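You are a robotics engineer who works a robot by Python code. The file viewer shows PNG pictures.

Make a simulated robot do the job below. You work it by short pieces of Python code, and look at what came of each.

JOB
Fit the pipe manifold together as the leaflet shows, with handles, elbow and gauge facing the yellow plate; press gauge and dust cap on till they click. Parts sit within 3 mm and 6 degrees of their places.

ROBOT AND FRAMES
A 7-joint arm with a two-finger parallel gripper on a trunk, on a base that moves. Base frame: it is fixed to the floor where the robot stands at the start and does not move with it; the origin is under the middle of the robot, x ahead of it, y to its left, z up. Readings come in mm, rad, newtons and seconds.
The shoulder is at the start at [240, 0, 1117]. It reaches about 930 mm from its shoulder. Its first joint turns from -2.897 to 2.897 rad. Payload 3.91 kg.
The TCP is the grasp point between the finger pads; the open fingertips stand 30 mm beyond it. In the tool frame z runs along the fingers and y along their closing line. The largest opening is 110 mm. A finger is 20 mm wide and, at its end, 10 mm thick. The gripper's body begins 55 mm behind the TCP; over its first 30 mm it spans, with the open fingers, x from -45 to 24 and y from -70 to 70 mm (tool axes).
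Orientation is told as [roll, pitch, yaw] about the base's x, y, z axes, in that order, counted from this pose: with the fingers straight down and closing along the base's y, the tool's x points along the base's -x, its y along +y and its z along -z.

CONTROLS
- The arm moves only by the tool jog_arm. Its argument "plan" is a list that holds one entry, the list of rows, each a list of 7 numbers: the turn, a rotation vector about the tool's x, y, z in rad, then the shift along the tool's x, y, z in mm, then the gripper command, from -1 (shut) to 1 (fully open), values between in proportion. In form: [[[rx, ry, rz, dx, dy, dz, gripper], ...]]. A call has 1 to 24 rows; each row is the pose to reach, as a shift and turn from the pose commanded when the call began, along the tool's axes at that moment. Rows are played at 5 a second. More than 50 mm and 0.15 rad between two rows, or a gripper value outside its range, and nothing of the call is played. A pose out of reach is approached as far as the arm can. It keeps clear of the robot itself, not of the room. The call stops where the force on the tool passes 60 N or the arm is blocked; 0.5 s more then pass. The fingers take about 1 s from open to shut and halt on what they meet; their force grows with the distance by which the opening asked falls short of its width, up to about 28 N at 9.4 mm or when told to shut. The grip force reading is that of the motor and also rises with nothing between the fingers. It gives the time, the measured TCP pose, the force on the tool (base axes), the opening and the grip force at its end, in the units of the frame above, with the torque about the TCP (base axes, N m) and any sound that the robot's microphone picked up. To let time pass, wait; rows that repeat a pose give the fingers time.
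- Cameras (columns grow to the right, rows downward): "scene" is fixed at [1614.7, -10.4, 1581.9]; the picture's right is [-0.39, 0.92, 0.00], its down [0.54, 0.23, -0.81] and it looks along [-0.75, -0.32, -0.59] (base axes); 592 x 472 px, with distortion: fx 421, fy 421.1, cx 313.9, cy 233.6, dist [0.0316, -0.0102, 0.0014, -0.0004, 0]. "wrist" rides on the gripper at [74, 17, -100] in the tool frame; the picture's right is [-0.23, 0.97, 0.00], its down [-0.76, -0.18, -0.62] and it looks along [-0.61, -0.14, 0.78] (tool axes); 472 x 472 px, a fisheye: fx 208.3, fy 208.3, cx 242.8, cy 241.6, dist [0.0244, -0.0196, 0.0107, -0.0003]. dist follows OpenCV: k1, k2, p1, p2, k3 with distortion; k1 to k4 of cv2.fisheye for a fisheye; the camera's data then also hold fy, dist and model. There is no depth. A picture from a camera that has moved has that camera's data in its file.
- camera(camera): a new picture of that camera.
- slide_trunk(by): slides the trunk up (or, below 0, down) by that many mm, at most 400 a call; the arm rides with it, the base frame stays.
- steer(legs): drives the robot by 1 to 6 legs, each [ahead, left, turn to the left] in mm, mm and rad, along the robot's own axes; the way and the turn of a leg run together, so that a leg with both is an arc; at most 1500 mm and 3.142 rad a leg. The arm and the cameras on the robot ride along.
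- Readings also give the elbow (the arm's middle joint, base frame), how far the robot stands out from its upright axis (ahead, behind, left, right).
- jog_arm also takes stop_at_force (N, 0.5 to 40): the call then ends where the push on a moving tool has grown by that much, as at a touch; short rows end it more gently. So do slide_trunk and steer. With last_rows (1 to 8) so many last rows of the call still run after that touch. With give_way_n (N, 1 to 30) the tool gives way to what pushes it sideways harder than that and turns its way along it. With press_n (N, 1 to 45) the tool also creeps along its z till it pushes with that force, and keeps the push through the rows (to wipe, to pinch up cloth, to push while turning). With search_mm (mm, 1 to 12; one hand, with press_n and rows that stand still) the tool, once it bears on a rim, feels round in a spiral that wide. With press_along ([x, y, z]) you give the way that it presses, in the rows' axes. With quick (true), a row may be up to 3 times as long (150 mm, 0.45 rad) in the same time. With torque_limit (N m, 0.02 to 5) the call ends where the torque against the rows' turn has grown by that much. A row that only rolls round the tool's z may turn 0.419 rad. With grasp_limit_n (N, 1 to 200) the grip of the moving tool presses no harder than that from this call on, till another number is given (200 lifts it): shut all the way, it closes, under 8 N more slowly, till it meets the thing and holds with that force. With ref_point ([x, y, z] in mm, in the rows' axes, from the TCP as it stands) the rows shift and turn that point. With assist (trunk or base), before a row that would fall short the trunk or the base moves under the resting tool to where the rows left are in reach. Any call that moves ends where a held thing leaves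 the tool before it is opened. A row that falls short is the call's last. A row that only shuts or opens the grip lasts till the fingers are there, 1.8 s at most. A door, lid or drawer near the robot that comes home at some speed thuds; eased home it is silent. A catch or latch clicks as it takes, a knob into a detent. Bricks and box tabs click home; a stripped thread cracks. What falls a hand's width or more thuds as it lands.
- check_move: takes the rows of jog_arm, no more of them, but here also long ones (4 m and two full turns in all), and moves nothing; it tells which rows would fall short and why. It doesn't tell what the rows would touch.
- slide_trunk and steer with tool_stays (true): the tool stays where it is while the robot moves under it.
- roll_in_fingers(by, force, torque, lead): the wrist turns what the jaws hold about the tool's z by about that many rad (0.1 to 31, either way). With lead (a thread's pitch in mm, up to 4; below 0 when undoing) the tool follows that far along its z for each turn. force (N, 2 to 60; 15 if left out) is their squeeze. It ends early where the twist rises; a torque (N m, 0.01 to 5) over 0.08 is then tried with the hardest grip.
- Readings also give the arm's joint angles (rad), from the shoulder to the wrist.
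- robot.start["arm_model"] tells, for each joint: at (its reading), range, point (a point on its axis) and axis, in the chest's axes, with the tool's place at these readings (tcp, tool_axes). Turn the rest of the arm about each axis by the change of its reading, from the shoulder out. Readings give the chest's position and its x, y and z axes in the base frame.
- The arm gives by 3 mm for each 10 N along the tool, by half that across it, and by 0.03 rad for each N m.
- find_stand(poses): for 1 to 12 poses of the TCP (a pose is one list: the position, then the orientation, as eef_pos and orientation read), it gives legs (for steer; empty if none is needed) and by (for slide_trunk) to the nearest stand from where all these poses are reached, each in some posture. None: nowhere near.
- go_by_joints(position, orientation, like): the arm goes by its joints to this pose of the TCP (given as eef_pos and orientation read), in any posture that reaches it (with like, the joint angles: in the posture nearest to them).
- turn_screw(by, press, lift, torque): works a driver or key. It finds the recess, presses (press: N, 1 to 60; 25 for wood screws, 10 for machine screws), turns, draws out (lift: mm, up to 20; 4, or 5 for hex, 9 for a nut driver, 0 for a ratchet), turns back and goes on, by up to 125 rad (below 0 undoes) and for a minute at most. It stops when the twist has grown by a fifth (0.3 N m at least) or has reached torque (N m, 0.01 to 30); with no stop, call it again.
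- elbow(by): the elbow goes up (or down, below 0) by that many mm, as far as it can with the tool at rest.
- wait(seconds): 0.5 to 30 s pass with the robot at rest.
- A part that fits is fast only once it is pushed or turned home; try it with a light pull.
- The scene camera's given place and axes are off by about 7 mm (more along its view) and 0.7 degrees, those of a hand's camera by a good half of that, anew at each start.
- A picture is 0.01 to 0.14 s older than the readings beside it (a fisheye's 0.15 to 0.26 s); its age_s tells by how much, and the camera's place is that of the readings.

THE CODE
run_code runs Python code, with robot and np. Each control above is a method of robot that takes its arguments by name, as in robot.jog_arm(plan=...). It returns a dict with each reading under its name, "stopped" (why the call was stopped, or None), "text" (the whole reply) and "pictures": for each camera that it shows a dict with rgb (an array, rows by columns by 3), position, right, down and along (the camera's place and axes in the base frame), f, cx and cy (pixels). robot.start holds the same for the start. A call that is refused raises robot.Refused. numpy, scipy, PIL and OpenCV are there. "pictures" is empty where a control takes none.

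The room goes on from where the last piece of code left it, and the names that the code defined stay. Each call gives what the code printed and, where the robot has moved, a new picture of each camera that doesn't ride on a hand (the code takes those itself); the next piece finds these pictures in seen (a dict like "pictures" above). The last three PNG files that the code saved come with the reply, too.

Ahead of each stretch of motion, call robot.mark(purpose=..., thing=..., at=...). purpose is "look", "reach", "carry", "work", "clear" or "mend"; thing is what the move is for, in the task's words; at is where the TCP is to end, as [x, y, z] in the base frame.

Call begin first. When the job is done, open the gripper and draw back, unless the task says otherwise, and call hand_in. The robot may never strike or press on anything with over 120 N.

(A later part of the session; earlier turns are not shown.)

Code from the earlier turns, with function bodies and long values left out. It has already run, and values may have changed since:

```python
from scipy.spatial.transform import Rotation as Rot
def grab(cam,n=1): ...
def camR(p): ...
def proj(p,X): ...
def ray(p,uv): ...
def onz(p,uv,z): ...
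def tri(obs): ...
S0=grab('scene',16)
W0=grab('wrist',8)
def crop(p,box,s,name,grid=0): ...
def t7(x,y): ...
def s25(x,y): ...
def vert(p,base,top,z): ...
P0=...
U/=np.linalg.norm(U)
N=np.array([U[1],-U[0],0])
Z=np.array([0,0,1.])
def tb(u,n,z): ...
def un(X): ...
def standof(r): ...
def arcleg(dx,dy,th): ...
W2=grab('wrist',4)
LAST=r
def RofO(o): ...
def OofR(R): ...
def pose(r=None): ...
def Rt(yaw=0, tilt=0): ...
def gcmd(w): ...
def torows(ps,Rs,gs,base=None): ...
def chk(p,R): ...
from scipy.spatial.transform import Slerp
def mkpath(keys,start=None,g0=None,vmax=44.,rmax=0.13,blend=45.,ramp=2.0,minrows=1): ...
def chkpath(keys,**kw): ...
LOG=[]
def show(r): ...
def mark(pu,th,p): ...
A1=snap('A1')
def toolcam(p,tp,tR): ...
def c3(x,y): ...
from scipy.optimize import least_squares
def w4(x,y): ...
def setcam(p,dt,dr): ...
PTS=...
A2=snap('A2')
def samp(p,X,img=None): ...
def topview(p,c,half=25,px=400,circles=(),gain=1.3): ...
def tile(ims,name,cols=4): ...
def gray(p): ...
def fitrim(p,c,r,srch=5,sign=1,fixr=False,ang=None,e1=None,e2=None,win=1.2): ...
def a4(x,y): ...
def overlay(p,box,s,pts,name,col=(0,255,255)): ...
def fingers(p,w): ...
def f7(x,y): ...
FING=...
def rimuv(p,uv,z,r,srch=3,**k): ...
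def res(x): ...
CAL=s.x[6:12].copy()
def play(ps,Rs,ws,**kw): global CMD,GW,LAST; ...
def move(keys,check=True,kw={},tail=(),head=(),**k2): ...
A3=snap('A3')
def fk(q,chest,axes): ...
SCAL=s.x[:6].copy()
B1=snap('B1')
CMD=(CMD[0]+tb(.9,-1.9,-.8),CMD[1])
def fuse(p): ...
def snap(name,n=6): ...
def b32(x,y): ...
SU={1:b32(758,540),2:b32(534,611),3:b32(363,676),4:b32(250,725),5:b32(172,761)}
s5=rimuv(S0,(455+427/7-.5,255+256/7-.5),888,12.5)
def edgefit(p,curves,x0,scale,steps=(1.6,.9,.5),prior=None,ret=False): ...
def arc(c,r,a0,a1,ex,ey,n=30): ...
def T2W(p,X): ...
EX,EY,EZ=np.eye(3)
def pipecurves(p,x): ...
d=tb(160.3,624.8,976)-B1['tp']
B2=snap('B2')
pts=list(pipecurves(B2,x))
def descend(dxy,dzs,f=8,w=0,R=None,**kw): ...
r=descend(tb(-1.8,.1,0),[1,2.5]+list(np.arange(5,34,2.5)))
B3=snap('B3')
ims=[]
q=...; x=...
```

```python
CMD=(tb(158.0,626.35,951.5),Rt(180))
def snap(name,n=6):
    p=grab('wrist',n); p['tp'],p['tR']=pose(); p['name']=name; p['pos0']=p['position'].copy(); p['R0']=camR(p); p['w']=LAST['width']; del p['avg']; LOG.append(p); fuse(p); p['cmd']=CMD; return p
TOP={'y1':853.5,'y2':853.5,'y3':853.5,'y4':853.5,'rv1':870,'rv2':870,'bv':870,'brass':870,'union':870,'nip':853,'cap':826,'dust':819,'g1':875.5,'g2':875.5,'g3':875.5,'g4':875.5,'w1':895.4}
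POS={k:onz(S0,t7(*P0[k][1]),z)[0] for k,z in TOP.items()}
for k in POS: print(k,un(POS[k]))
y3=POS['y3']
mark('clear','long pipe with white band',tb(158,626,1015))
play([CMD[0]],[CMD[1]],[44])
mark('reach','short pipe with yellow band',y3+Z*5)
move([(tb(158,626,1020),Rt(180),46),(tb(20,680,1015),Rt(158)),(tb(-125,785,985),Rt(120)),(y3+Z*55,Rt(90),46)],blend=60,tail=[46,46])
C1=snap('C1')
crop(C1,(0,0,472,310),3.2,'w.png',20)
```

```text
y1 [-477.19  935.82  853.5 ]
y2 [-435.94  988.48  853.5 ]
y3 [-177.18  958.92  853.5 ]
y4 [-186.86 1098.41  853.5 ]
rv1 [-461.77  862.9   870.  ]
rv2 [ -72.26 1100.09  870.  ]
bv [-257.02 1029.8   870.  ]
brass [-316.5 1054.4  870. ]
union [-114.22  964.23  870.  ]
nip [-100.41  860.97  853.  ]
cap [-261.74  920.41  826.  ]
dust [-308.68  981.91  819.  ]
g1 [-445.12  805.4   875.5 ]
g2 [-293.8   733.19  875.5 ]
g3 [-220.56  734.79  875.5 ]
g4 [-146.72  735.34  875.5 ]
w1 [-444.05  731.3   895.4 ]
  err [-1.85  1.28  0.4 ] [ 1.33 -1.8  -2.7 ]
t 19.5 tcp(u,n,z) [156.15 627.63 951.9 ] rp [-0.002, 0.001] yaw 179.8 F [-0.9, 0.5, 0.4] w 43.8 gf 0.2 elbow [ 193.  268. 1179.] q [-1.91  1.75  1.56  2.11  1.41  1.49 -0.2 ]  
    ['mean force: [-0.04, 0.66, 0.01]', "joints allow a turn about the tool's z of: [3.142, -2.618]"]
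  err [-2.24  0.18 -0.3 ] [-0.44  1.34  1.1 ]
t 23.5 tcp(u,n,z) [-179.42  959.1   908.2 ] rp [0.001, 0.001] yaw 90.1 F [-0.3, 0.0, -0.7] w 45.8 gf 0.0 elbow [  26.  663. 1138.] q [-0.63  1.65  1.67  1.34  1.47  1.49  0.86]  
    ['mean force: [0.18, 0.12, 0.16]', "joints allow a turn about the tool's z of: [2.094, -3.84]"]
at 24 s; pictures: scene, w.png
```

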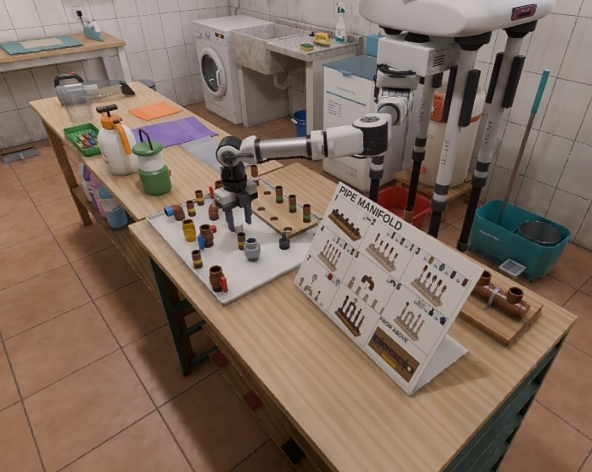

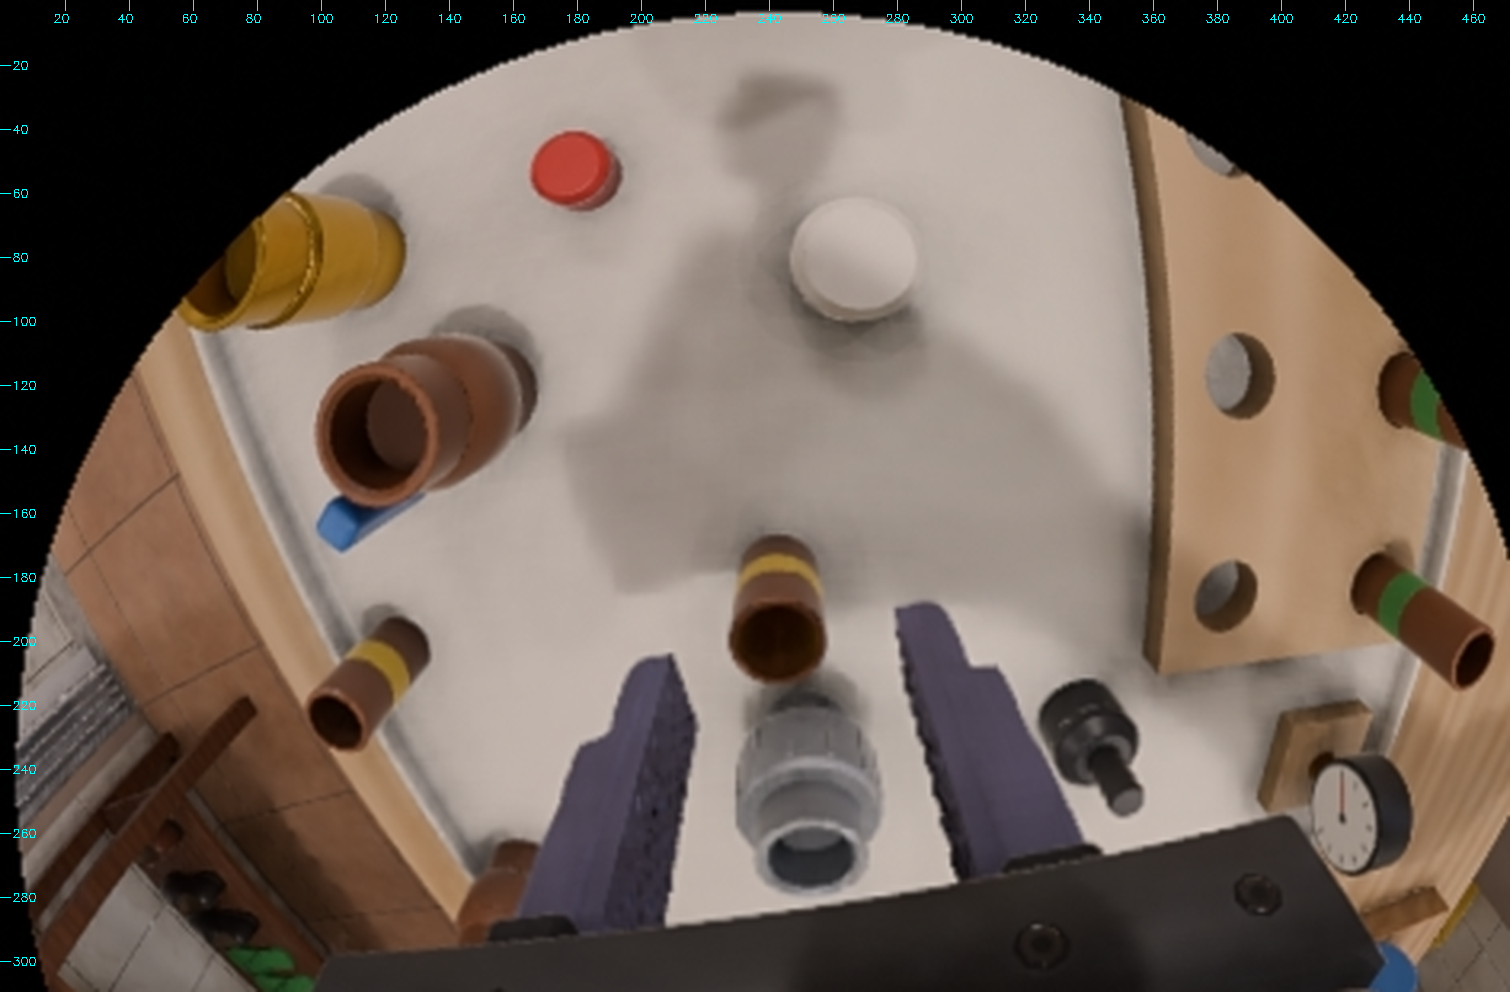

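```python
CMD=(CMD[0]+tb(-2,.5,0),CMD[1])
def sv(k,z,r): return rimuv(S0,t7(*P0[k][1]),z,r,2)
def addobs(k,p,uv): PTS.setdefault(k,[]).append((p,uv))
PTS['y3']=[(S0,t7(708,591)),(C1,rimuv(C1,b32(778,640),853.5,10))]
PTS['y4']=[(S0,t7(392,716)),(C1,rimuv(C1,b32(336,720),853.5,10))]
PTS['union']=[(S0,t7(778,634)),(C1,rimuv(C1,b32(811,856),870,12.7))]
PTS['nip']=[(S0,t7(1007,583)),(C1,b32(1126,798))]
addobs('bv',C1,rimuv(C1,b32(377,433),870,12.7)); addobs('g4',C1,rimuv(C1,b32(1474,658),875.5,10))
addobs('cap',C1,b32(854,254)); addobs('dust',C1,b32(571,167)); addobs('h4',C1,b32(1240,375))
PTS['h5']=[(S0,t7(1036,553)),(C1,b32(1226,596))]
addobs('g1',A3,rimuv(A3,c3(267,434),875.5,10)); addobs('w1',A3,c3(610,276)); addobs('h2',A3,c3(492,614)); addobs('rv1',A3,c3(113,471)); addobs('rackc',A3,c3(751,157)); addobs('Ub',A3,c3(180,750)); addobs('dust',A3,c3(257,818))
PTS['y1']+= [(A3,c3(42,657))]
for k in (2,3,4):
    PTS['s%d'%k]=[(p,rimuv(p,proj(p,tb(158+80*(k-1),628-1.9*(k-1),893))[0],893,12.6)) for p in (B1,B2,B3)]
PTS['s5']=[(S0,s5),(B1,rimuv(B1,SU[5],893,12.5))]
FING+=[(C1,(1,-1),b32(672,654)),(C1,(-1,-1),b32(698,722)),(C1,(1,1),b32(895,607)),(C1,(-1,1),b32(903,682))]
WV=[W0,W2,A1,A2,A3,B1,B2,B3,C1]; SIG=[1.5,2,2,2,.7,2.5,1.2,.8,.7]
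def setview(p,cal,d):
    R=Rot.from_rotvec(d[3:]).as_matrix()
    if 'tp' in p:
        pos=p['tp']+d[:3]+R@(p['pos0']-p['tp'])
    else: pos=p['pos0']+d[:3]
    Rc=p['R0']@R.T; p['position']=pos+Rc.T@cal[:3]; p['right'],p['down'],p['along']=Rot.from_rotvec(cal[3:]).as_matrix()@Rc
def bundle(extra=None):
    keys=list(PTS); X0=np.array([tri(PTS[k])[0] for k in keys]); nv=len(WV)
    obs={}
    for i,k in enumerate(keys):
        for p,uv in PTS[k]: obs.setdefault(id(p),(p,[],[])); obs[id(p)][1].append(i); obs[id(p)][2].append(uv)
    def res(x):
        setcam(S0,x[:3],x[3:6]); out=[x[:3]/7,x[3:6]/.01,x[6:9]/3.5,x[9:12]/.006,[(x[12]-10)/1.5,x[13]/.7,(x[14]-30)/1]]
        for p in WV: setcam(p,x[6:9],x[9:12])
        for p,(sx,sy),uv in FING:
            out.append((proj(p,p['tp']+p['tR']@np.array([sx*x[12],sy*(p['w']/2+x[13]),x[14]]))[0]-uv)/1.)
        for j,p in enumerate(WV):
            d=x[15+6*j:21+6*j]; setview(p,x[6:12],d); out+=[d[:3]/SIG[j],d[3:]/(SIG[j]*.002)]
        X=x[15+6*nv:].reshape(-1,3); D=dict(zip(keys,X))
        for p,ii,uv in obs.values(): out.append(((proj(p,X[ii])-np.array(uv))/(.8 if p is W0 or p is W2 else .4)).ravel())
        for grp in (['s2','s3','s4','s5'],['g1','g2','g3','g4'],['h2','h3','h4','h5'],['y1','y3','y4'],['w1','w2'],['rv1','bv']):
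            zz=np.array([D[k][2] for k in grp]); out.append((zz-zz.mean())/.3)
        if extra: out.append(extra(D))
        return np.concatenate(out)
    x0=np.r_[SCAL,CAL,10,0,30,np.zeros(6*nv),X0.ravel()]
    sc=np.r_[[1,1,1,.001,.001,.001]*2,1,1,1,[1,1,1,.001,.001,.001]*nv,np.ones(X0.size)]
    s=least_squares(res,x0,x_scale=sc,loss='soft_l1',max_nfev=40); res(s.x); x=s.x
    print('scene',x[:3],x[3:6]*57.3,'wrist',x[6:9],x[9:12]*57.3,x[12:15],'cost',s.cost)
    for j,p in enumerate(WV): print(p.get('name'),un(x[15+6*j:18+6*j]),x[18+6*j:21+6*j]*1000)
    D=dict(zip(keys,x[15+6*nv:].reshape(-1,3)))
    for k in keys: print(k,un(D[k]),np.round([np.linalg.norm(proj(p,D[k])[0]-uv) for p,uv in PTS[k]],1))
    return x,D
x,D=bundle()
```

```text
scene [ 1.68 -1.65 -0.51] [ 0.4  -0.33 -0.24] wrist [-1.46  0.04  7.17] [0.32 0.3  0.19] [ 9.19  0.89 29.83] cost 143.30959839209638
None [-0.04 -0.38  0.06] [0.02 0.92 0.89]
None [-0.26  0.2   0.03] [0.05 0.22 2.16]
A1 [ 0.18 -0.74 -0.3 ] [-3.82 -3.04  1.17]
A2 [-0.58  1.13 -0.75] [-0.14  4.22 -1.23]
A3 [-0.    0.31 -0.34] [ 0.57  0.1  -0.54]
B1 [-3.24  1.35 -1.14] [-1.8   0.54 -3.45]
B2 [-0.96 -0.02 -0.14] [ 0.11 -0.02  0.35]
B3 [ 0.71 -0.15  0.22] [ 0.07 -0.02  0.18]
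C1 [ 0.09 -0.24  0.42] [-0.13 -0.3  -0.34]
tc [-520.92  477.41  793.39] [0.7 0.9 2.  0.3]
t2 [-530.91  539.45  797.06] [0.8 1.7 0.3 0.1]
c1 [-616.3   617.48  800.22] [0.3 1.1 1.3 0.1]
c2 [-606.49  764.8   805.26] [0.  0.1 0.6 0.1]
tc2 [588.4  477.19 794.93] [0.  0.2]
g2 [-293.22  735.41  874.53] [0.2 0.6 0.1 0. ]
g3 [-218.88  736.25  874.54] [0.2 0.6 0.2]
g4 [-144.17  737.88  874.63] [0.1 0.5 0.1]
w1 [-443.91  731.29  894.  ] [0.4 0.4 0.3 0.1]
w2 [-368.88  733.7   894.  ] [0.2 0.8 0.2]
h2 [-370.99  808.17  818.33] [0.4 0.3 0.1 0.4]
h3 [-296.18  810.08  818.33] [0.2 0.1]
h4 [-221.16  812.05  818.38] [0.1 0.1 0.  0. ]
rv1 [-461.81  864.    868.25] [0.2 0.4 0.5 0.2]
y1 [-451.73  953.96  856.25] [ 3.6 12.4 21.5]
g1 [-445.58  806.65  874.5 ] [0.2 0.1 0.1]
rackc [-470.18  705.67  820.75] [0.5 0.4 1.1 0. ]
Ub [-382.93  908.49  870.06] [0.2 0.5 0.3]
dust [-306.76  985.55  816.98] [0.4 0.6 0.7 0.1 0.6]
brass [-312.78 1057.68  870.17] [0.3 0.2]
bv [-254.65 1033.01  868.22] [0.5 1.  0.3]
cap [-262.    923.27  824.42] [0.3 0.7 0.3]
y3 [-174.47  963.57  855.95] [0.7 0.1]
y4 [-184.28 1101.68  855.93] [0.7 0.1]
union [-111.83  967.23  869.41] [0.1 0. ]
nip [-97.31 864.81 853.73] [0.1 0. ]
h5 [-146.09  813.44  818.37] [0.2 0. ]
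s2 [237.53 625.85 890.92] [0.2 0.1 0.2]
s3 [317.67 623.94 890.91] [0.1 0.1 0.2]
s4 [398.43 621.85 890.92] [0.1 0.2 0.2]
s5 [478.95 619.61 890.92] [0. 0.]
at 24 s; pictures: none, as the robot has not moved
```

```python
PTS['y1']=PTS['y1'][:2]; PTS['y2']=[(S0,t7(351,364)),(A3,c3(42,657))]
import io,contextlib
buf=io.StringIO()
with contextlib.redirect_stdout(buf): x,D=bundle()
print('\n'.join(l for l in buf.getvalue().split('\n') if l[:2] in('sc','y1','y2','y3','y4','s2','s5','g4','un','bv','C1')))
SCAL=x[:6].copy(); CAL=x[6:12].copy(); POS.update(D)
setcam(C1,CAL[:3],CAL[3:])
c,r_,q=fitrim(C1,np.r_[D['y3'][:2],854.5],10,2); print(un(c),r_,q,un(C1['tp']))
tile([topview(C1,c,22,400,[(c,r_),(c,12)])],'t.png')
tg=c+Z*5+(CMD[0]-C1['tp'])
mark('reach','short pipe with yellow band',tg)
move([(tg,Rt(90),46)],vmax=25,tail=[46,0])
C2=snap('C2')
_=overlay(C2,(140,135,340,300),6,[],'w.png')
```

```text
scene [ 0.92  2.36 -1.32] [ 0.22 -0.37 -0.2 ] wrist [-1.37  0.43  6.89] [0.19 0.33 0.24] [ 9.2   0.97 29.8 ] cost 37.534565536421354
C1 [ 0.07 -0.41  0.05] [ 0.13  0.13 -0.44]
g4 [-144.57  737.96  874.85] [0.  0.4 0. ]
y1 [-476.5   937.74  853.54] [0.3 0.2]
bv [-254.8  1032.68  868.56] [0.3 0.9 0.3]
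y3 [-173.64  963.62  853.61] [0.2 0.1]
y4 [-183.6  1103.45  853.65] [0.3 0.1]
union [-111.76  967.05  868.92] [0.2 0.1]
s2 [237.7  625.98 890.76] [0.2 0.1 0.2]
s5 [479.56 619.79 890.76] [0. 0.]
y2 [-433.27  991.96  853.87] [0.1 0. ]
[-173.36  962.37  854.5 ] 11.163102740699243 0.26503609966975106 [-179.33  958.71  907.95]
  err [1.86 0.46 0.55] [1.34 0.44 4.1 ]
t 25.0 tcp(u,n,z) [-171.35  963.54  860.6 ] rp [0.001, -0.001] yaw 90.2 F [0.8, 0.3, 0.2] w 23.7 gf 27.6 elbow [  29.  664. 1116.] q [-0.62  1.58  1.72  1.3   1.52  1.43  0.89]  
    ['mean force: [0.06, 0.47, 0.22]', "joints allow a turn about the tool's z of: [2.094, -3.84]"]
at 25 s; pictures: scene, t.png, w.png
```

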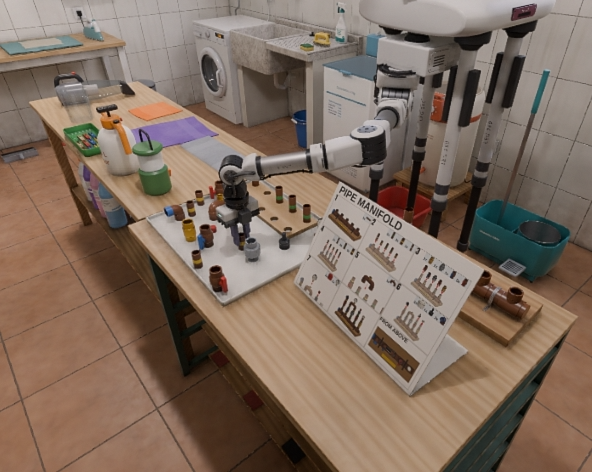

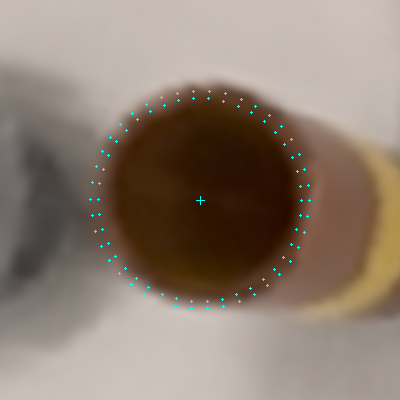

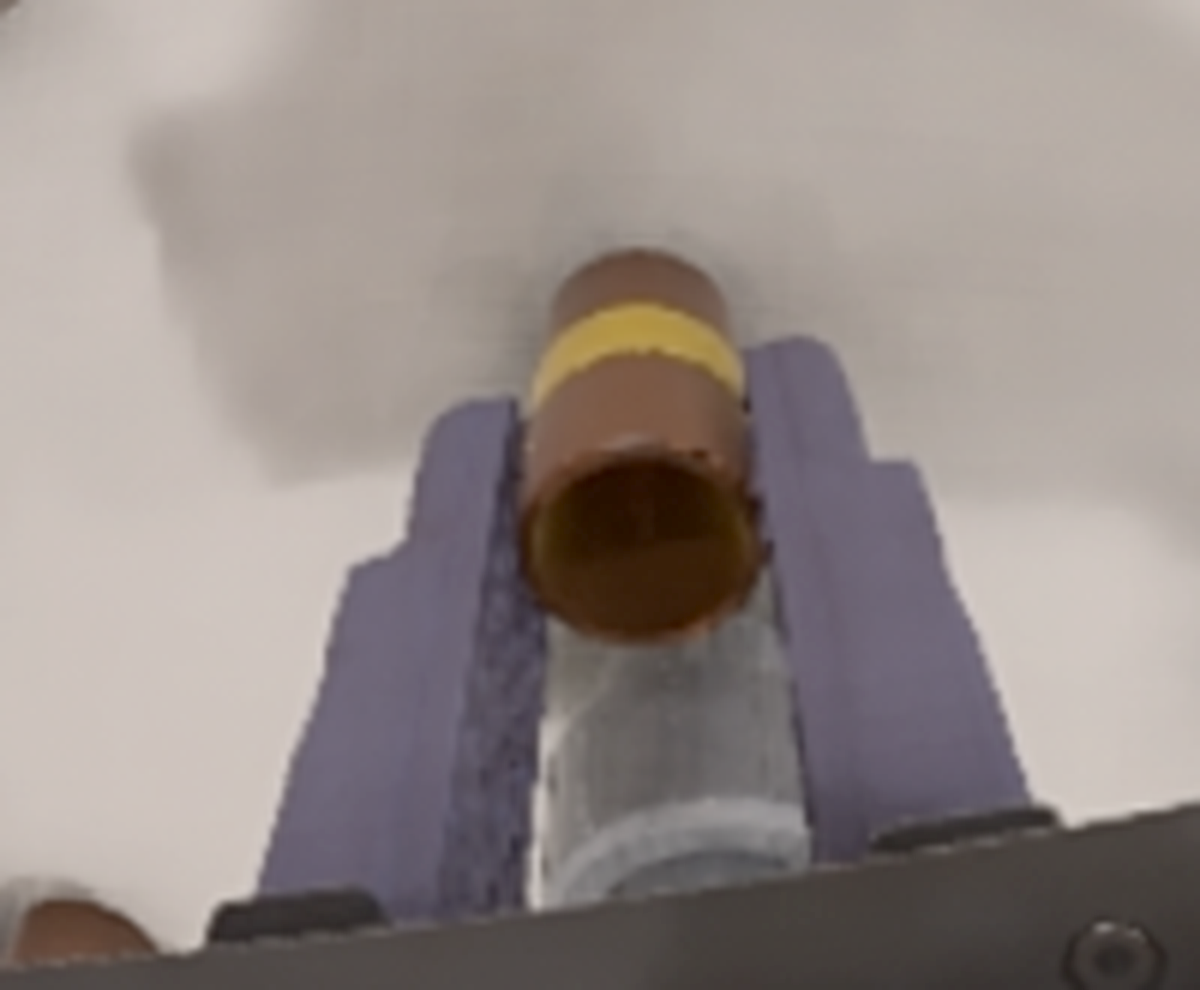

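```python
FLOOR=804.0; ZS=890.8
SOCK={k:tb(157.2+80.3*(k-1),628.0-2.05*(k-1),ZS) for k in range(1,6)}
BAND={50:(19,31),70:(27.5,39.5),90:(38.8,51.3)}
def pcurves(p,x,L,parts='tbes'):
    xo,yo,tx,ty,r,ze,b1,b2=x
    C=lambda h:np.array([xo-tx*h,yo-ty*h,ze-h])     # h: height over the lower end
    cs=[]
    if 't' in parts: cs+=[arc(C(L),r,150,225,EX,EY)]
    if 'b' in parts: cs+=[arc(C(b1),r+.15,-50,70,EX,EY),arc(C(b2),r+.15,-45,65,EX,EY)]
    if 'e' in parts: cs+=[arc(C(0),r,-60,80,EX,EY)]
    if 's' in parts:
        for a in (-68,94): cs.append(np.array([C(h)+r*np.array([np.cos(np.radians(a)),np.sin(np.radians(a)),0]) for h in np.linspace(2,b1-2,12)]))
    return [T2W(p,c) for c in cs]
def inhand_pipe(p,L,ze,x0=None,parts='tbes',xo=1):
    x0=np.array([xo,0,0,0,12,ze,*BAND[L]]) if x0 is None else x0
    x,q=edgefit(p,lambda x:pcurves(p,x,L,parts),x0,[3,1,.01,.005,.2,.3,1.5,1.5],steps=(2.5,1.6,.9,.5)); print('in hand',x.round(3).tolist(),round(q,2)); return x
H=inhand_pipe(C2,50,C2['tp'][2]-FLOOR,xo=2)
im0=overlay(C2,(205,150,295,270),7,np.concatenate(pcurves(C2,H,50)),None)
tg=SOCK[2]+Z*7-Rt(180)@np.array([H[0],H[1],H[5]])
mark('carry','short pipe with yellow band',tg-Z*24)
p0=CMD[0]
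move([(p0+Z*105,Rt(90)),(tb(-125,800,1020),Rt(118)),(tb(30,680,1050),Rt(155)),(tb(225,625,1050),Rt(180)),(tg+Z*45,Rt(180)),(tg,Rt(180))],blend=50,tail=[0,0],vmax=47)
C3=snap('C3')
H3=inhand_pipe(C3,50,0,x0=H)
def sockfit(p,c0,part=True,r=12.7,srch=2):
    ex,ey=p['tR'][:,0],p['tR'][:,1]
    c,r_,q=fitrim(p,c0,r,srch,fixr=part,ang=np.radians(np.linspace(-70,90,50)) if part else None,e1=ex-Z*ex[2],e2=ey-Z*ey[2]); return c,r_,q
pts=pcurves(C3,H3,50)
for k in (2,3,4):
    c,r_,q=sockfit(C3,SOCK[k],k==2); print(k,un(c),un(c-SOCK[k]),round(r_,2),round(q,2)); pts.append(arc(c,r_,0,360,U,N))
print('end',un(T2W(C3,[H3[0],H3[1],H3[5]])))
tile([im0,overlay(C3,(140,140,300,270),6.4,np.concatenate(pts),None)],'t.png')
```

```text
in hand [1.153, -0.007, -0.008, 0.002, 12.314, 56.83, 18.978, 31.402] 0.12
  err [ 2.18 -2.17 -1.23] [2.24 2.23 1.3 ]
t 29.5 tcp(u,n,z) [239.67 622.63 953.4 ] rp [-0.001, -0.003] yaw 180.1 F [-1.3, 0.5, -0.5] w 23.4 gf 28.2 elbow [ 196.  266. 1172.] q [-1.92  1.72  1.57  1.89  1.43  1.52  0.03]  
    ['mean force: [-0.06, -0.68, -0.37]', "joints allow a turn about the tool's z of: [2.967, -2.967]"]
in hand [1.583, -0.05, 0.005, 0.003, 12.36, 56.805, 19.291, 31.696] 0.13
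2 [237.56 626.34 890.8 ] [0.06 0.39 0.  ] 12.7 0.11
3 [318.2  624.03 890.8 ] [0.4  0.13 0.  ] 12.81 0.12
4 [398.55 622.29 890.8 ] [0.45 0.44 0.  ] 12.32 0.15
end [239.5  623.64 896.78]
at 30 s; pictures: scene
```

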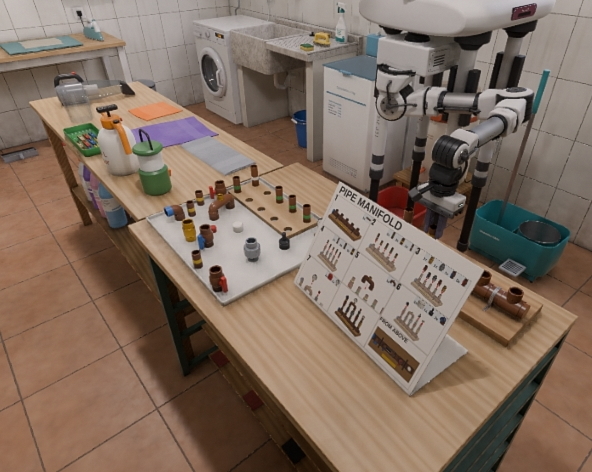

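```python
e=SOCK[2]+tb(.1,.3,0)-T2W(C3,[H3[0],H3[1],H3[5]]); e[2]=0; print(un(e))
p0=CMD[0]
play([p0+e*.5-Z*1,p0+e-Z*2.5,p0+e-Z*4,p0+e-Z*4],[Rt(180)]*4,[0]*4)
C4=snap('C4')
pts=pcurves(C4,H3,50)
for k in (2,3,4):
    c,r_,q=sockfit(C4,SOCK[k],k==2); print(k,un(c),un(c-SOCK[k]),round(r_,2),round(q,2)); pts.append(arc(c,r_,0,360,U,N))
print('end',un(T2W(C4,[H3[0],H3[1],H3[5]])))
_=overlay(C4,(140,140,340,270),6.4,np.concatenate(pts),'c4.png')
```

```text
[-1.9   2.61  0.  ]
  err [ 0.39 -0.78  0.47] [2.24 2.23 1.3 ]
t 30.4 tcp(u,n,z) [235.98 626.62 951.1 ] rp [-0.001, -0.003] yaw 180.1 F [0.4, 0.3, 0.0] w 23.4 gf 27.8 elbow [ 194.  265. 1170.] q [-1.91  1.72  1.58  1.89  1.43  1.52  0.02]  
    ["joints allow a turn about the tool's z of: [2.967, -2.967]"]
2 [237.04 628.53 890.8 ] [-0.46  2.58  0.  ] 12.7 0.25
3 [316.32 624.52 890.8 ] [-1.48  0.62  0.  ] 12.86 0.14
4 [396.38 622.92 890.8 ] [-1.72  1.07  0.  ] 12.24 0.14
end [236.27 627.91 893.95]
at 30 s; pictures: scene, c4.png
```

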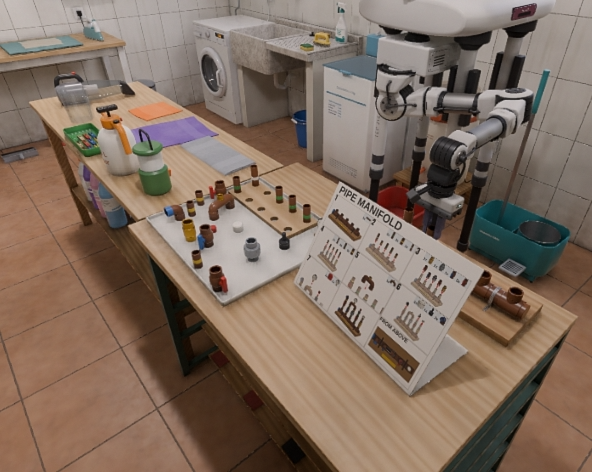

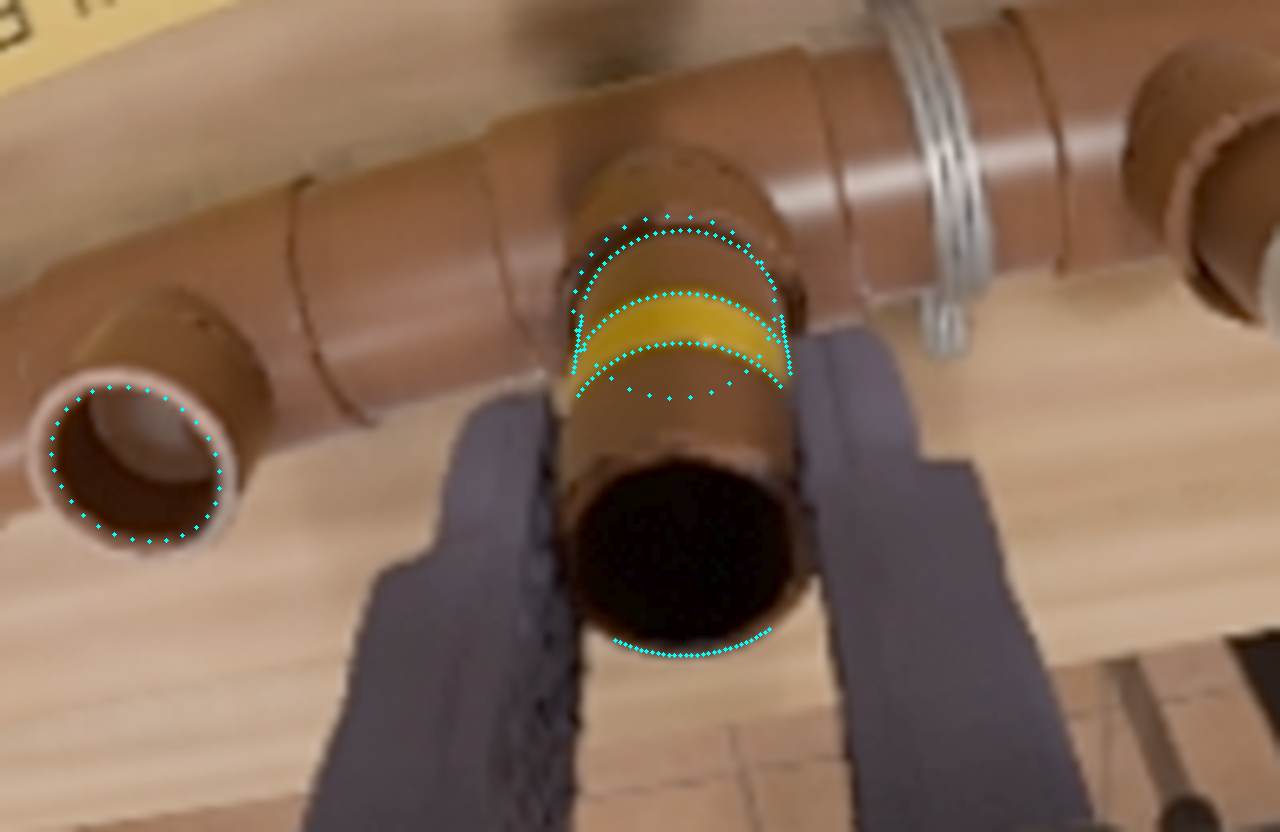

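```python
def descend(dxy,dzs,f=8,w=0,R=None,**kw):
    global CMD
    p0,Rc=CMD; Rc=Rc if R is None else R; zb=p0[2]-LAST['eef_pos'][2]
    ps=[p0+dxy*min(1,(i+1)/2.0)-Z*dz for i,dz in enumerate(dzs)]
    r=play(ps,[Rc]*len(ps),[w]*len(ps),stop_at_force=f,**kw)
    if r['stopped']: CMD=(np.r_[(p0+dxy)[:2],r['eef_pos'][2]],Rc)
    return r
r=descend(tb(0,-.5,0),[1.5,4,8,12,16,18.5,20.5,22.5,24.5,26.5,28])
print('end z',r['eef_pos'][2]-H3[5],r['wrist_torque'])
C5=snap('C5'); H5=inhand_pipe(C5,50,0,x0=H3,parts='tb')
_=overlay(C5,(140,140,340,270),6.4,[],'c5.png')
```

```text
t 31.8 tcp(u,n,z) [237.23 627.11 945.7 ] rp [-0.001, -0.003] yaw 180.1 F [-0.3, -0.9, 1.0] w 23.4 gf 28.5 elbow [ 196.  269. 1168.] q [-1.91  1.71  1.58  1.89  1.44  1.51  0.02] STOP stopped in row 4: the force on the tool changed by as much as was asked; the commanded pose now lies on the row's line, as far along as the tool got
    ["joints allow a turn about the tool's z of: [2.967, -2.967]", "stopped in row 4: the force on the tool changed by as much as was asked; the commanded pose now lies on the row's line, as far along as the tool got"]
end z 888.895291901736 [-0.04, 0.01, 0.03]
in hand [1.778, -0.076, 0.005, 0.002, 12.54, 56.787, 20.172, 32.571] 0.09
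at 32 s; pictures: scene, c5.png
```

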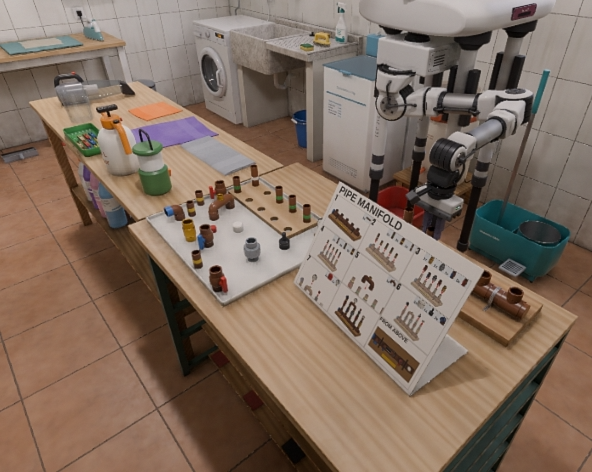

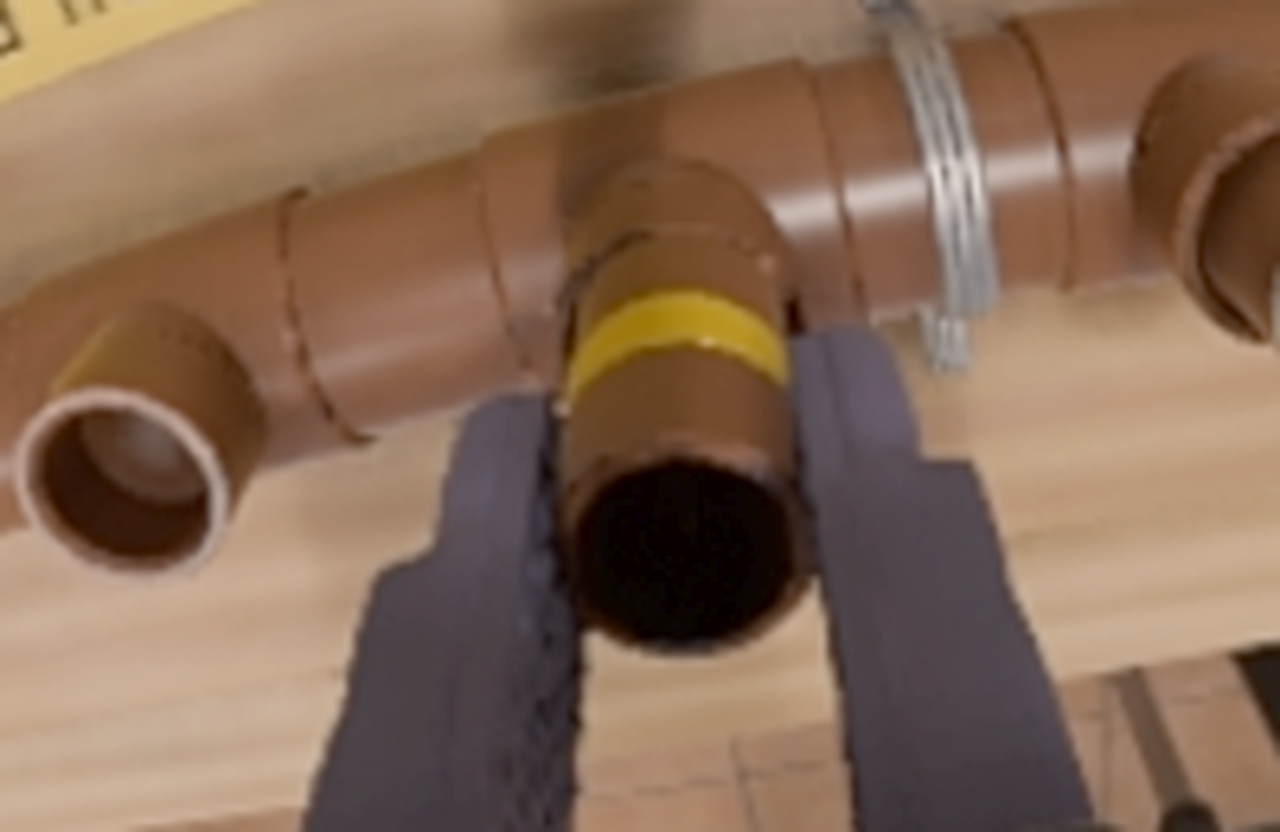

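```python
for p in (B3,C3,C4,C5):
    o=[]
    for k in (3,4):
        c,r_,q=sockfit(p,SOCK[k],False); o.append(un(c-SOCK[k])[:2])
    print(p['name'],o,'end',un(T2W(p,[H3[0],H3[1],H3[5]])-SOCK[2]))
ims=[]
for p in (C3,C4,C5):
    c,r_,q=sockfit(p,SOCK[3],False); c2=SOCK[2]+(c-SOCK[3]); e=T2W(p,[H3[0],H3[1],H3[5]])
    ims.append(topview(p,c2,22,450,[(c2,12.7),(c2,16)],gain=1.6))
for p in (C3,C4,C5):
    c,r_,q=sockfit(p,SOCK[3],False); ims.append(topview(p,c,22,450,[(c,12.7),(c,16)],gain=1.6))
tile(ims,'c6.png',3)
```

```text
B3 [array([-0.03,  0.4 ]), array([0.32, 0.48])] end [-80.88   1.77   3.72]
C3 [array([0.4 , 0.13]), array([0.45, 0.44])] end [ 2.   -2.31  5.98]
C4 [array([-1.48,  0.62]), array([-1.72,  1.07])] end [-1.23  1.96  3.15]
C5 [array([0.07, 0.61]), array([0.14, 0.57])] end [-0.44  2.52 -0.87]
at 32 s; pictures: c6.png
```

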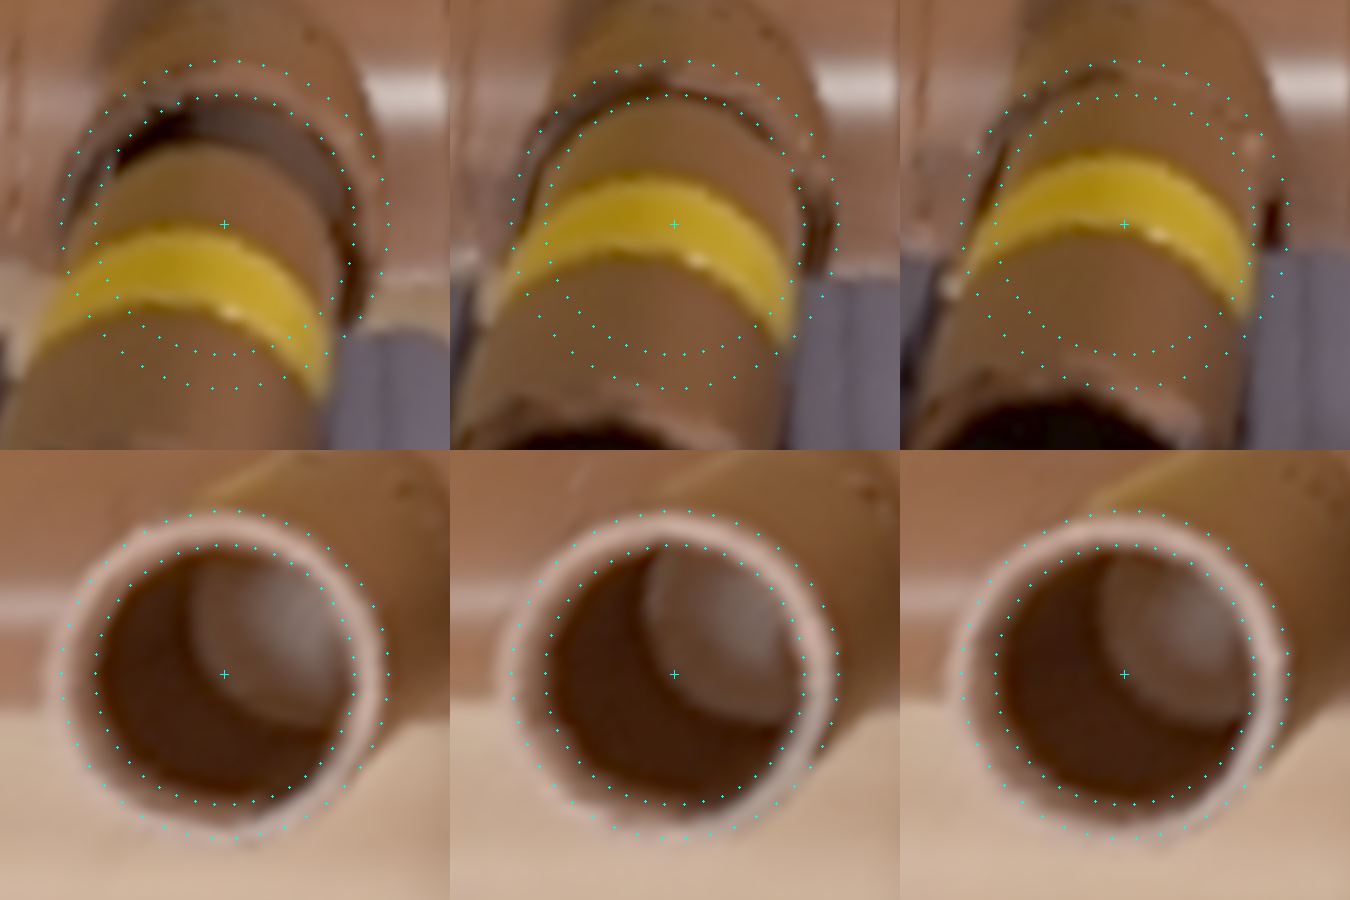

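```python
r=descend(tb(.8,-1.9,0),[-.5,-.5,1,3,6,10,13,15.5,17.5,19.5,21.5,23.5])
print('end z',r['eef_pos'][2]-H3[5],r['wrist_torque'])
C6=snap('C6'); H5=inhand_pipe(C6,50,0,x0=H3,parts='tb')
print([un(sockfit(C6,SOCK[k],False)[0]-SOCK[k])[:2] for k in (3,4)],'end',un(T2W(C6,[H3[0],H3[1],H3[5]])-SOCK[2]))
_=overlay(C6,(140,140,340,270),6.4,[],'c5.png')
```

```text
t 34.9 tcp(u,n,z) [238.24 623.8  929.7 ] rp [-0.001, -0.003] yaw 180.1 F [-0.8, 0.3, 0.5] w 23.4 gf 28.2 elbow [ 197.  265. 1157.] q [-1.91  1.7   1.62  1.89  1.47  1.49  0.02] STOP stopped in row 12: the force on the tool changed by as much as was asked; the commanded pose now lies on the row's line, as far along as the tool got
    ["joints allow a turn about the tool's z of: [2.967, -2.967]", "stopped in row 12: the force on the tool changed by as much as was asked; the commanded pose now lies on the row's line, as far along as the tool got"]
end z 872.895291901736 [0.04, 0.03, 0.0]
in hand [1.969, -0.083, 0.006, 0.002, 12.673, 56.79, 20.354, 33.268] 0.12
[array([ 0.93, -0.53]), array([ 1.43, -0.32])] end [  1.3   -1.   -18.13]
at 35 s; pictures: scene, c5.png
```

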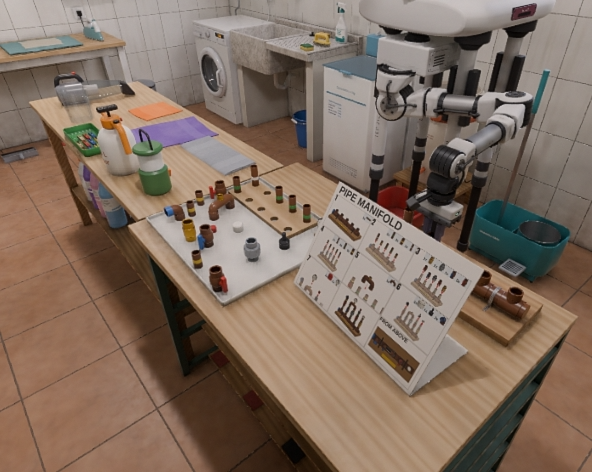

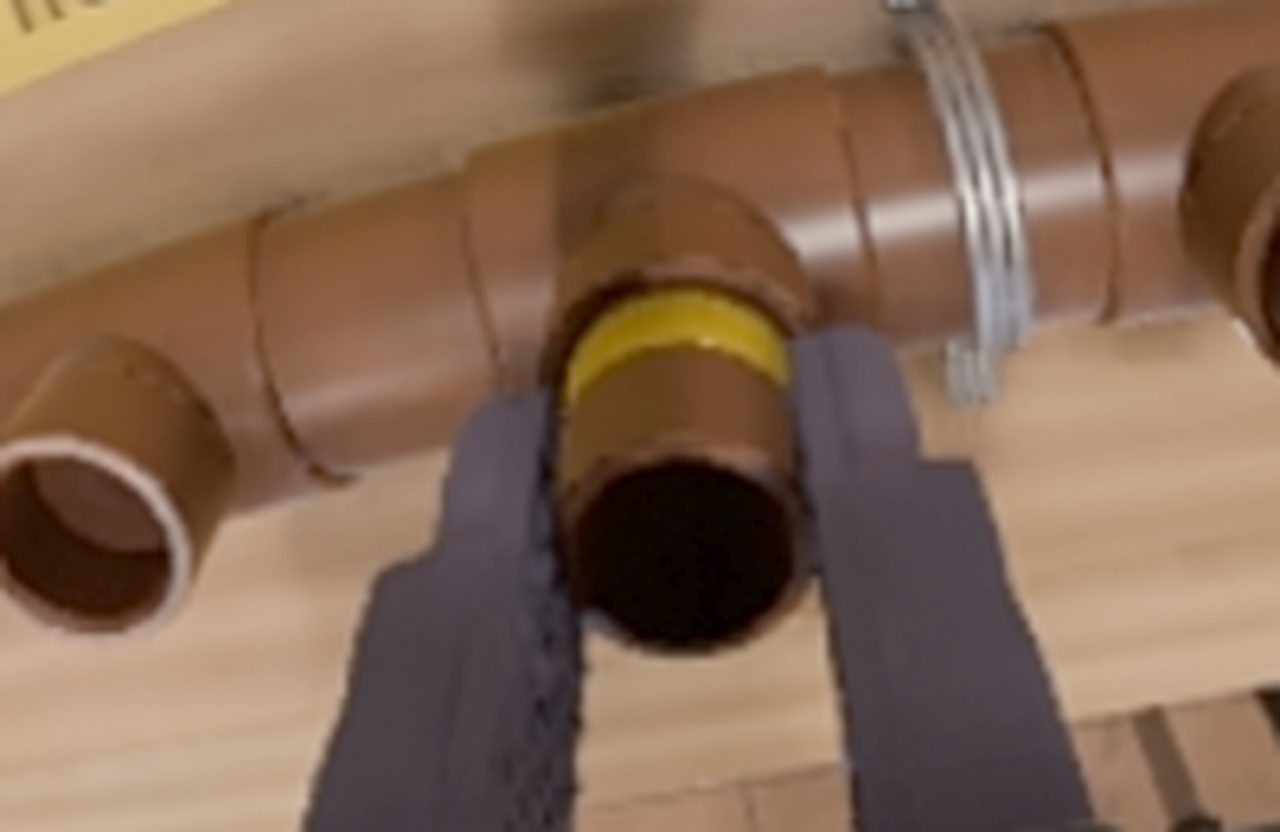

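```python
def slerp(Ra,Rb,t): return Slerp([0,1],Rot.from_matrix(np.array([Ra,Rb])))(t).as_matrix()
def run(keys,tail=(),vmax=47,blend=50,ramp=2.0,split=None):
    """one call if it fits, else two, parted at key index split"""
    n=len(mkpath(keys,start=CMD,vmax=vmax,blend=blend,ramp=ramp)[0])+len(tail)
    if n>24 and len(mkpath(keys,start=CMD,vmax=49.5,blend=blend,ramp=ramp)[0])+len(tail)<=24: vmax=49.5; n=24
    if n<=24: return move(keys,tail=tail,vmax=vmax,blend=blend,ramp=ramp)
    r=move(keys[:split+1],vmax=vmax,blend=blend,ramp=ramp); assert not r['stopped']
    return move(keys[split+1:],tail=tail,vmax=min(vmax,40),blend=blend,ramp=ramp)
def release(name,w,up):
    mark('clear',name,CMD[0]+Z*up); return play([CMD[0]],[CMD[1]],[w])
release('short pipe with yellow band',44,70)
g=POS['g4']; tg=g-Z*5
mark('reach','pipe with green band',tg)
p0=CMD[0]
run([(np.r_[p0[:2],1025],Rt(180),46),(tb(130,640,1025),Rt(172)),(tb(0,690,1000),Rt(145)),(tg+Z*85,Rt(110),46),(tg,Rt(110),46)],tail=[46,0])
D1=snap('D1')
H=inhand_pipe(D1,70,D1['tp'][2]-FLOOR,xo=0,parts='tb')
_=overlay(D1,(140,120,340,290),6,np.concatenate(pcurves(D1,H,70,'tb')),'d1.png')
```

```text
err [ 1.68 -1.56 -2.4 ] [2.24 2.23 1.3 ]
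t 35.6 tcp(u,n,z) [238.06 623.44 927.3 ] rp [-0.001, -0.003] yaw 180.1 F [-1.3, -0.1, 0.6] w 43.5 gf 0.1 elbow [ 197.  265. 1157.] q [-1.91  1.69  1.62  1.89  1.47  1.49  0.02]  
    ['mean force: [-0.11, 0.3, 1.07]', "joints allow a turn about the tool's z of: [2.967, -2.967]"]
  err [ 1.87  0.69 -2.65] [ 4.96 -0.61 -5.97]
t 40.3 tcp(u,n,z) [-142.7   738.65  867.2 ] rp [0.0, -0.005] yaw 109.7 F [-0.7, 0.0, 0.4] w 23.9 gf 27.9 elbow [ 150.  543. 1146.] q [-1.11  1.66  1.75  2.19  1.6   1.38  0.14]  
    ['mean force: [-0.08, 0.05, 0.02]', "joints allow a turn about the tool's z of: [2.793, -3.142]"]
in hand [-0.037, -0.101, -0.0, -0.0, 12.111, 62.586, 27.692, 40.307] 0.09
at 40 s; pictures: scene, d1.png
```

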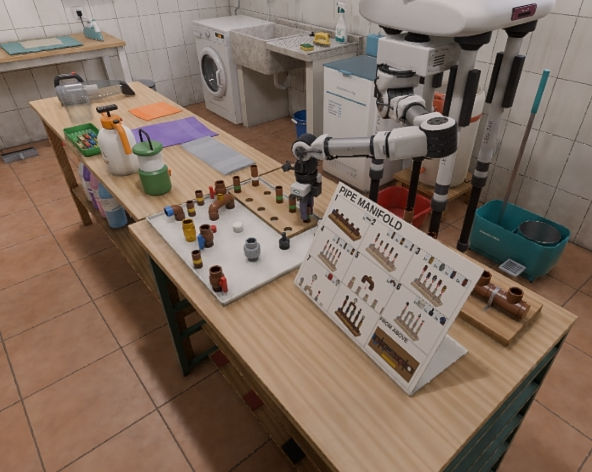

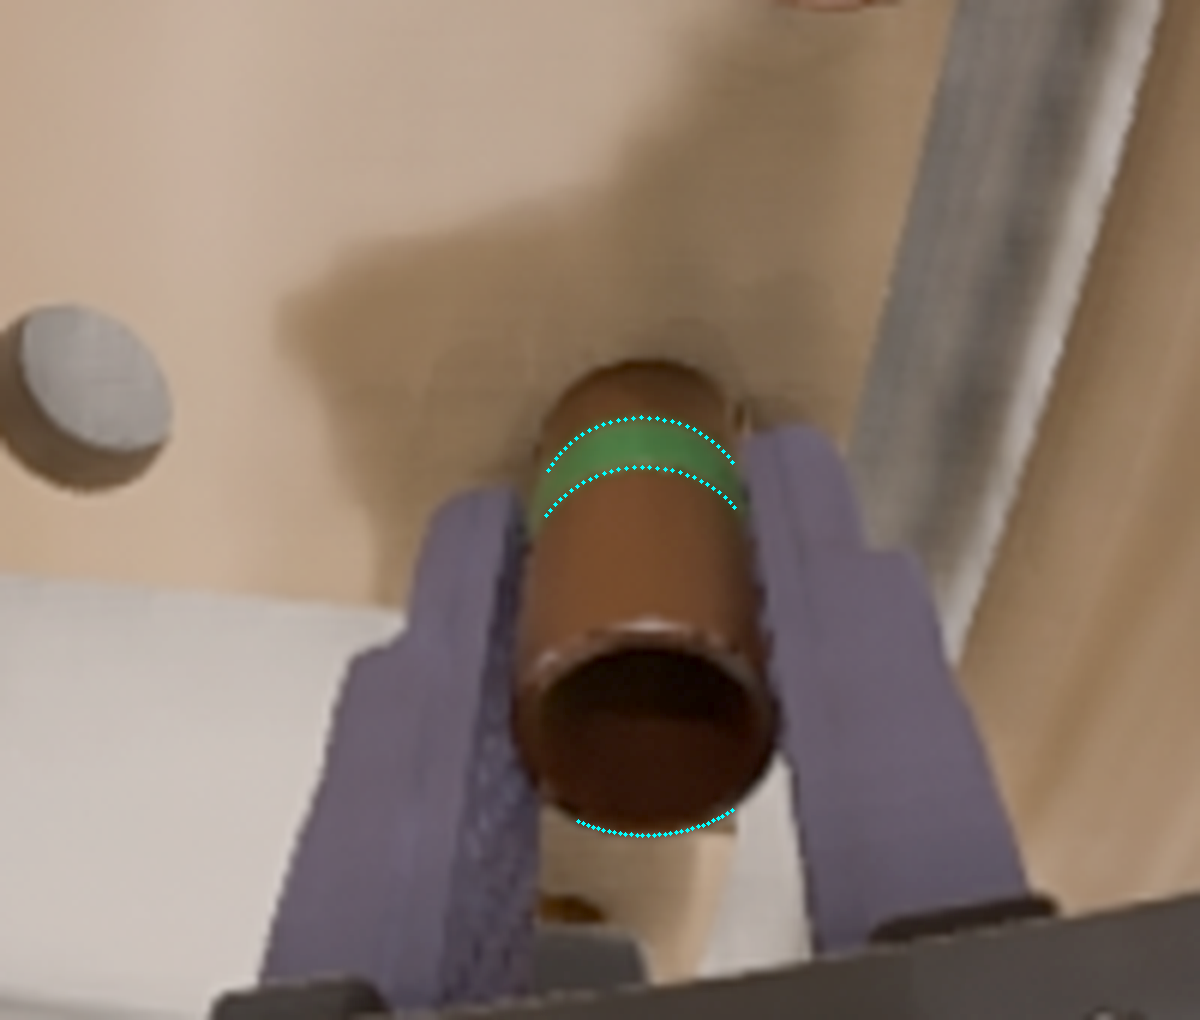

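```python
CMD=(CMD[0]+tb(1.3,-.3,-2),CMD[1])
def rimfit(p,c0,ri=14.0,ro=16.0,part=None,srch=0):
    """socket seen from above: fits its outer edge and the inner edge of its flat rim"""
    ex,ey=p['tR'][:,0].copy(),p['tR'][:,1].copy(); ex[2]=0;ey[2]=0;ex/=np.linalg.norm(ex);ey/=np.linalg.norm(ey)
    a0,a1=part or (0,355)
    cv=lambda x:[arc(c0+U*x[0]+N*x[1],x[2],a0,a1,ex,ey,60)]
    x,q=edgefit(p,cv,np.array([0,0,ro]),[3,3,.5],steps=(1.2,.8,.5)); return c0+U*x[0]+N*x[1],x[2],q
def carry(name,tg,Rg,lift,zsafe,via=(),split=None,pre=45,tail=(0,0)):
    p0,Rp=CMD
    mark('carry',name,tg-Z*24)
    keys=[(p0+Z*lift,Rp)]+list(via)+[(np.r_[(tg-U*12)[:2],zsafe],Rg)]
    if zsafe-tg[2]>pre+25: keys.append((tg+Z*pre,Rg))
    keys.append((tg,Rg))
    return run(keys,tail=list(tail),split=len(via)+1 if split is None else split)
def endof(p,H): return T2W(p,[H[0],H[1],H[5]])
tg=SOCK[3]+Z*6-Rt(180)@np.array([H[0],H[1],H[5]])
carry('pipe with green band',tg,Rt(180),105,1045,[(tb(20,685,1040),Rt(150)),(tb(150,635,1050),Rt(172))])
D2=snap('D2')
H[4]=12.4; H3=inhand_pipe(D2,70,0,x0=H)
def checksock(p,k,H3,L,others):
    pts=pcurves(p,H3,L); ims=[]
    c,r_,q=sockfit(p,SOCK[k],True); print('part',k,un(c-SOCK[k])[:2],round(q,2)); ims.append(topview(p,c,22,420,[(c,12.7),(c,16)],gain=1.6)); pts.append(arc(c,r_,0,360,U,N))
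    for j in others:
        c1,r_,q=sockfit(p,SOCK[j],False); c2,r2,q2=rimfit(p,c1); print(j,un(c1-SOCK[j])[:2],'outer',un(c2-SOCK[j])[:2],round(r2,2)); ims.append(topview(p,c2,22,420,[(c2,r2)],gain=1.6))
    e=endof(p,H3); print('end',un(e-SOCK[k]))
    ims.append(overlay(p,(205,145,290,230),420/85,np.concatenate(pts),None))
    tile(ims,'chk%d.png'%len(LOG),4); return c,e
c,e=checksock(D2,3,H3,70,(4,5))
```

```text
err [-0.47  0.28  0.71] [1.34 0.44 4.3 ]
t 44.6 tcp(u,n,z) [317.22 624.22 960.1 ] rp [-0.001, -0.001] yaw 180.2 F [0.3, -0.6, 0.2] w 23.9 gf 27.8 elbow [ 201.  283. 1162.] q [-1.87  1.7   1.57  1.62  1.44  1.56  0.23]  
    ['mean force: [0.18, -0.01, -0.39]', "joints allow a turn about the tool's z of: [2.618, -3.142]"]
in hand [3.198, 0.544, 0.037, 0.006, 12.425, 62.592, 33.262, 44.515] 0.15
part 3 [-0.02  0.65] 0.33
4 [-0.32  0.13] outer [-0.59  0.92] 14.95
5 [-0.14  0.53] outer [-0.28  0.56] 12.53
end [-0.71  2.79  5.73]
at 45 s; pictures: scene, chk14.png
```

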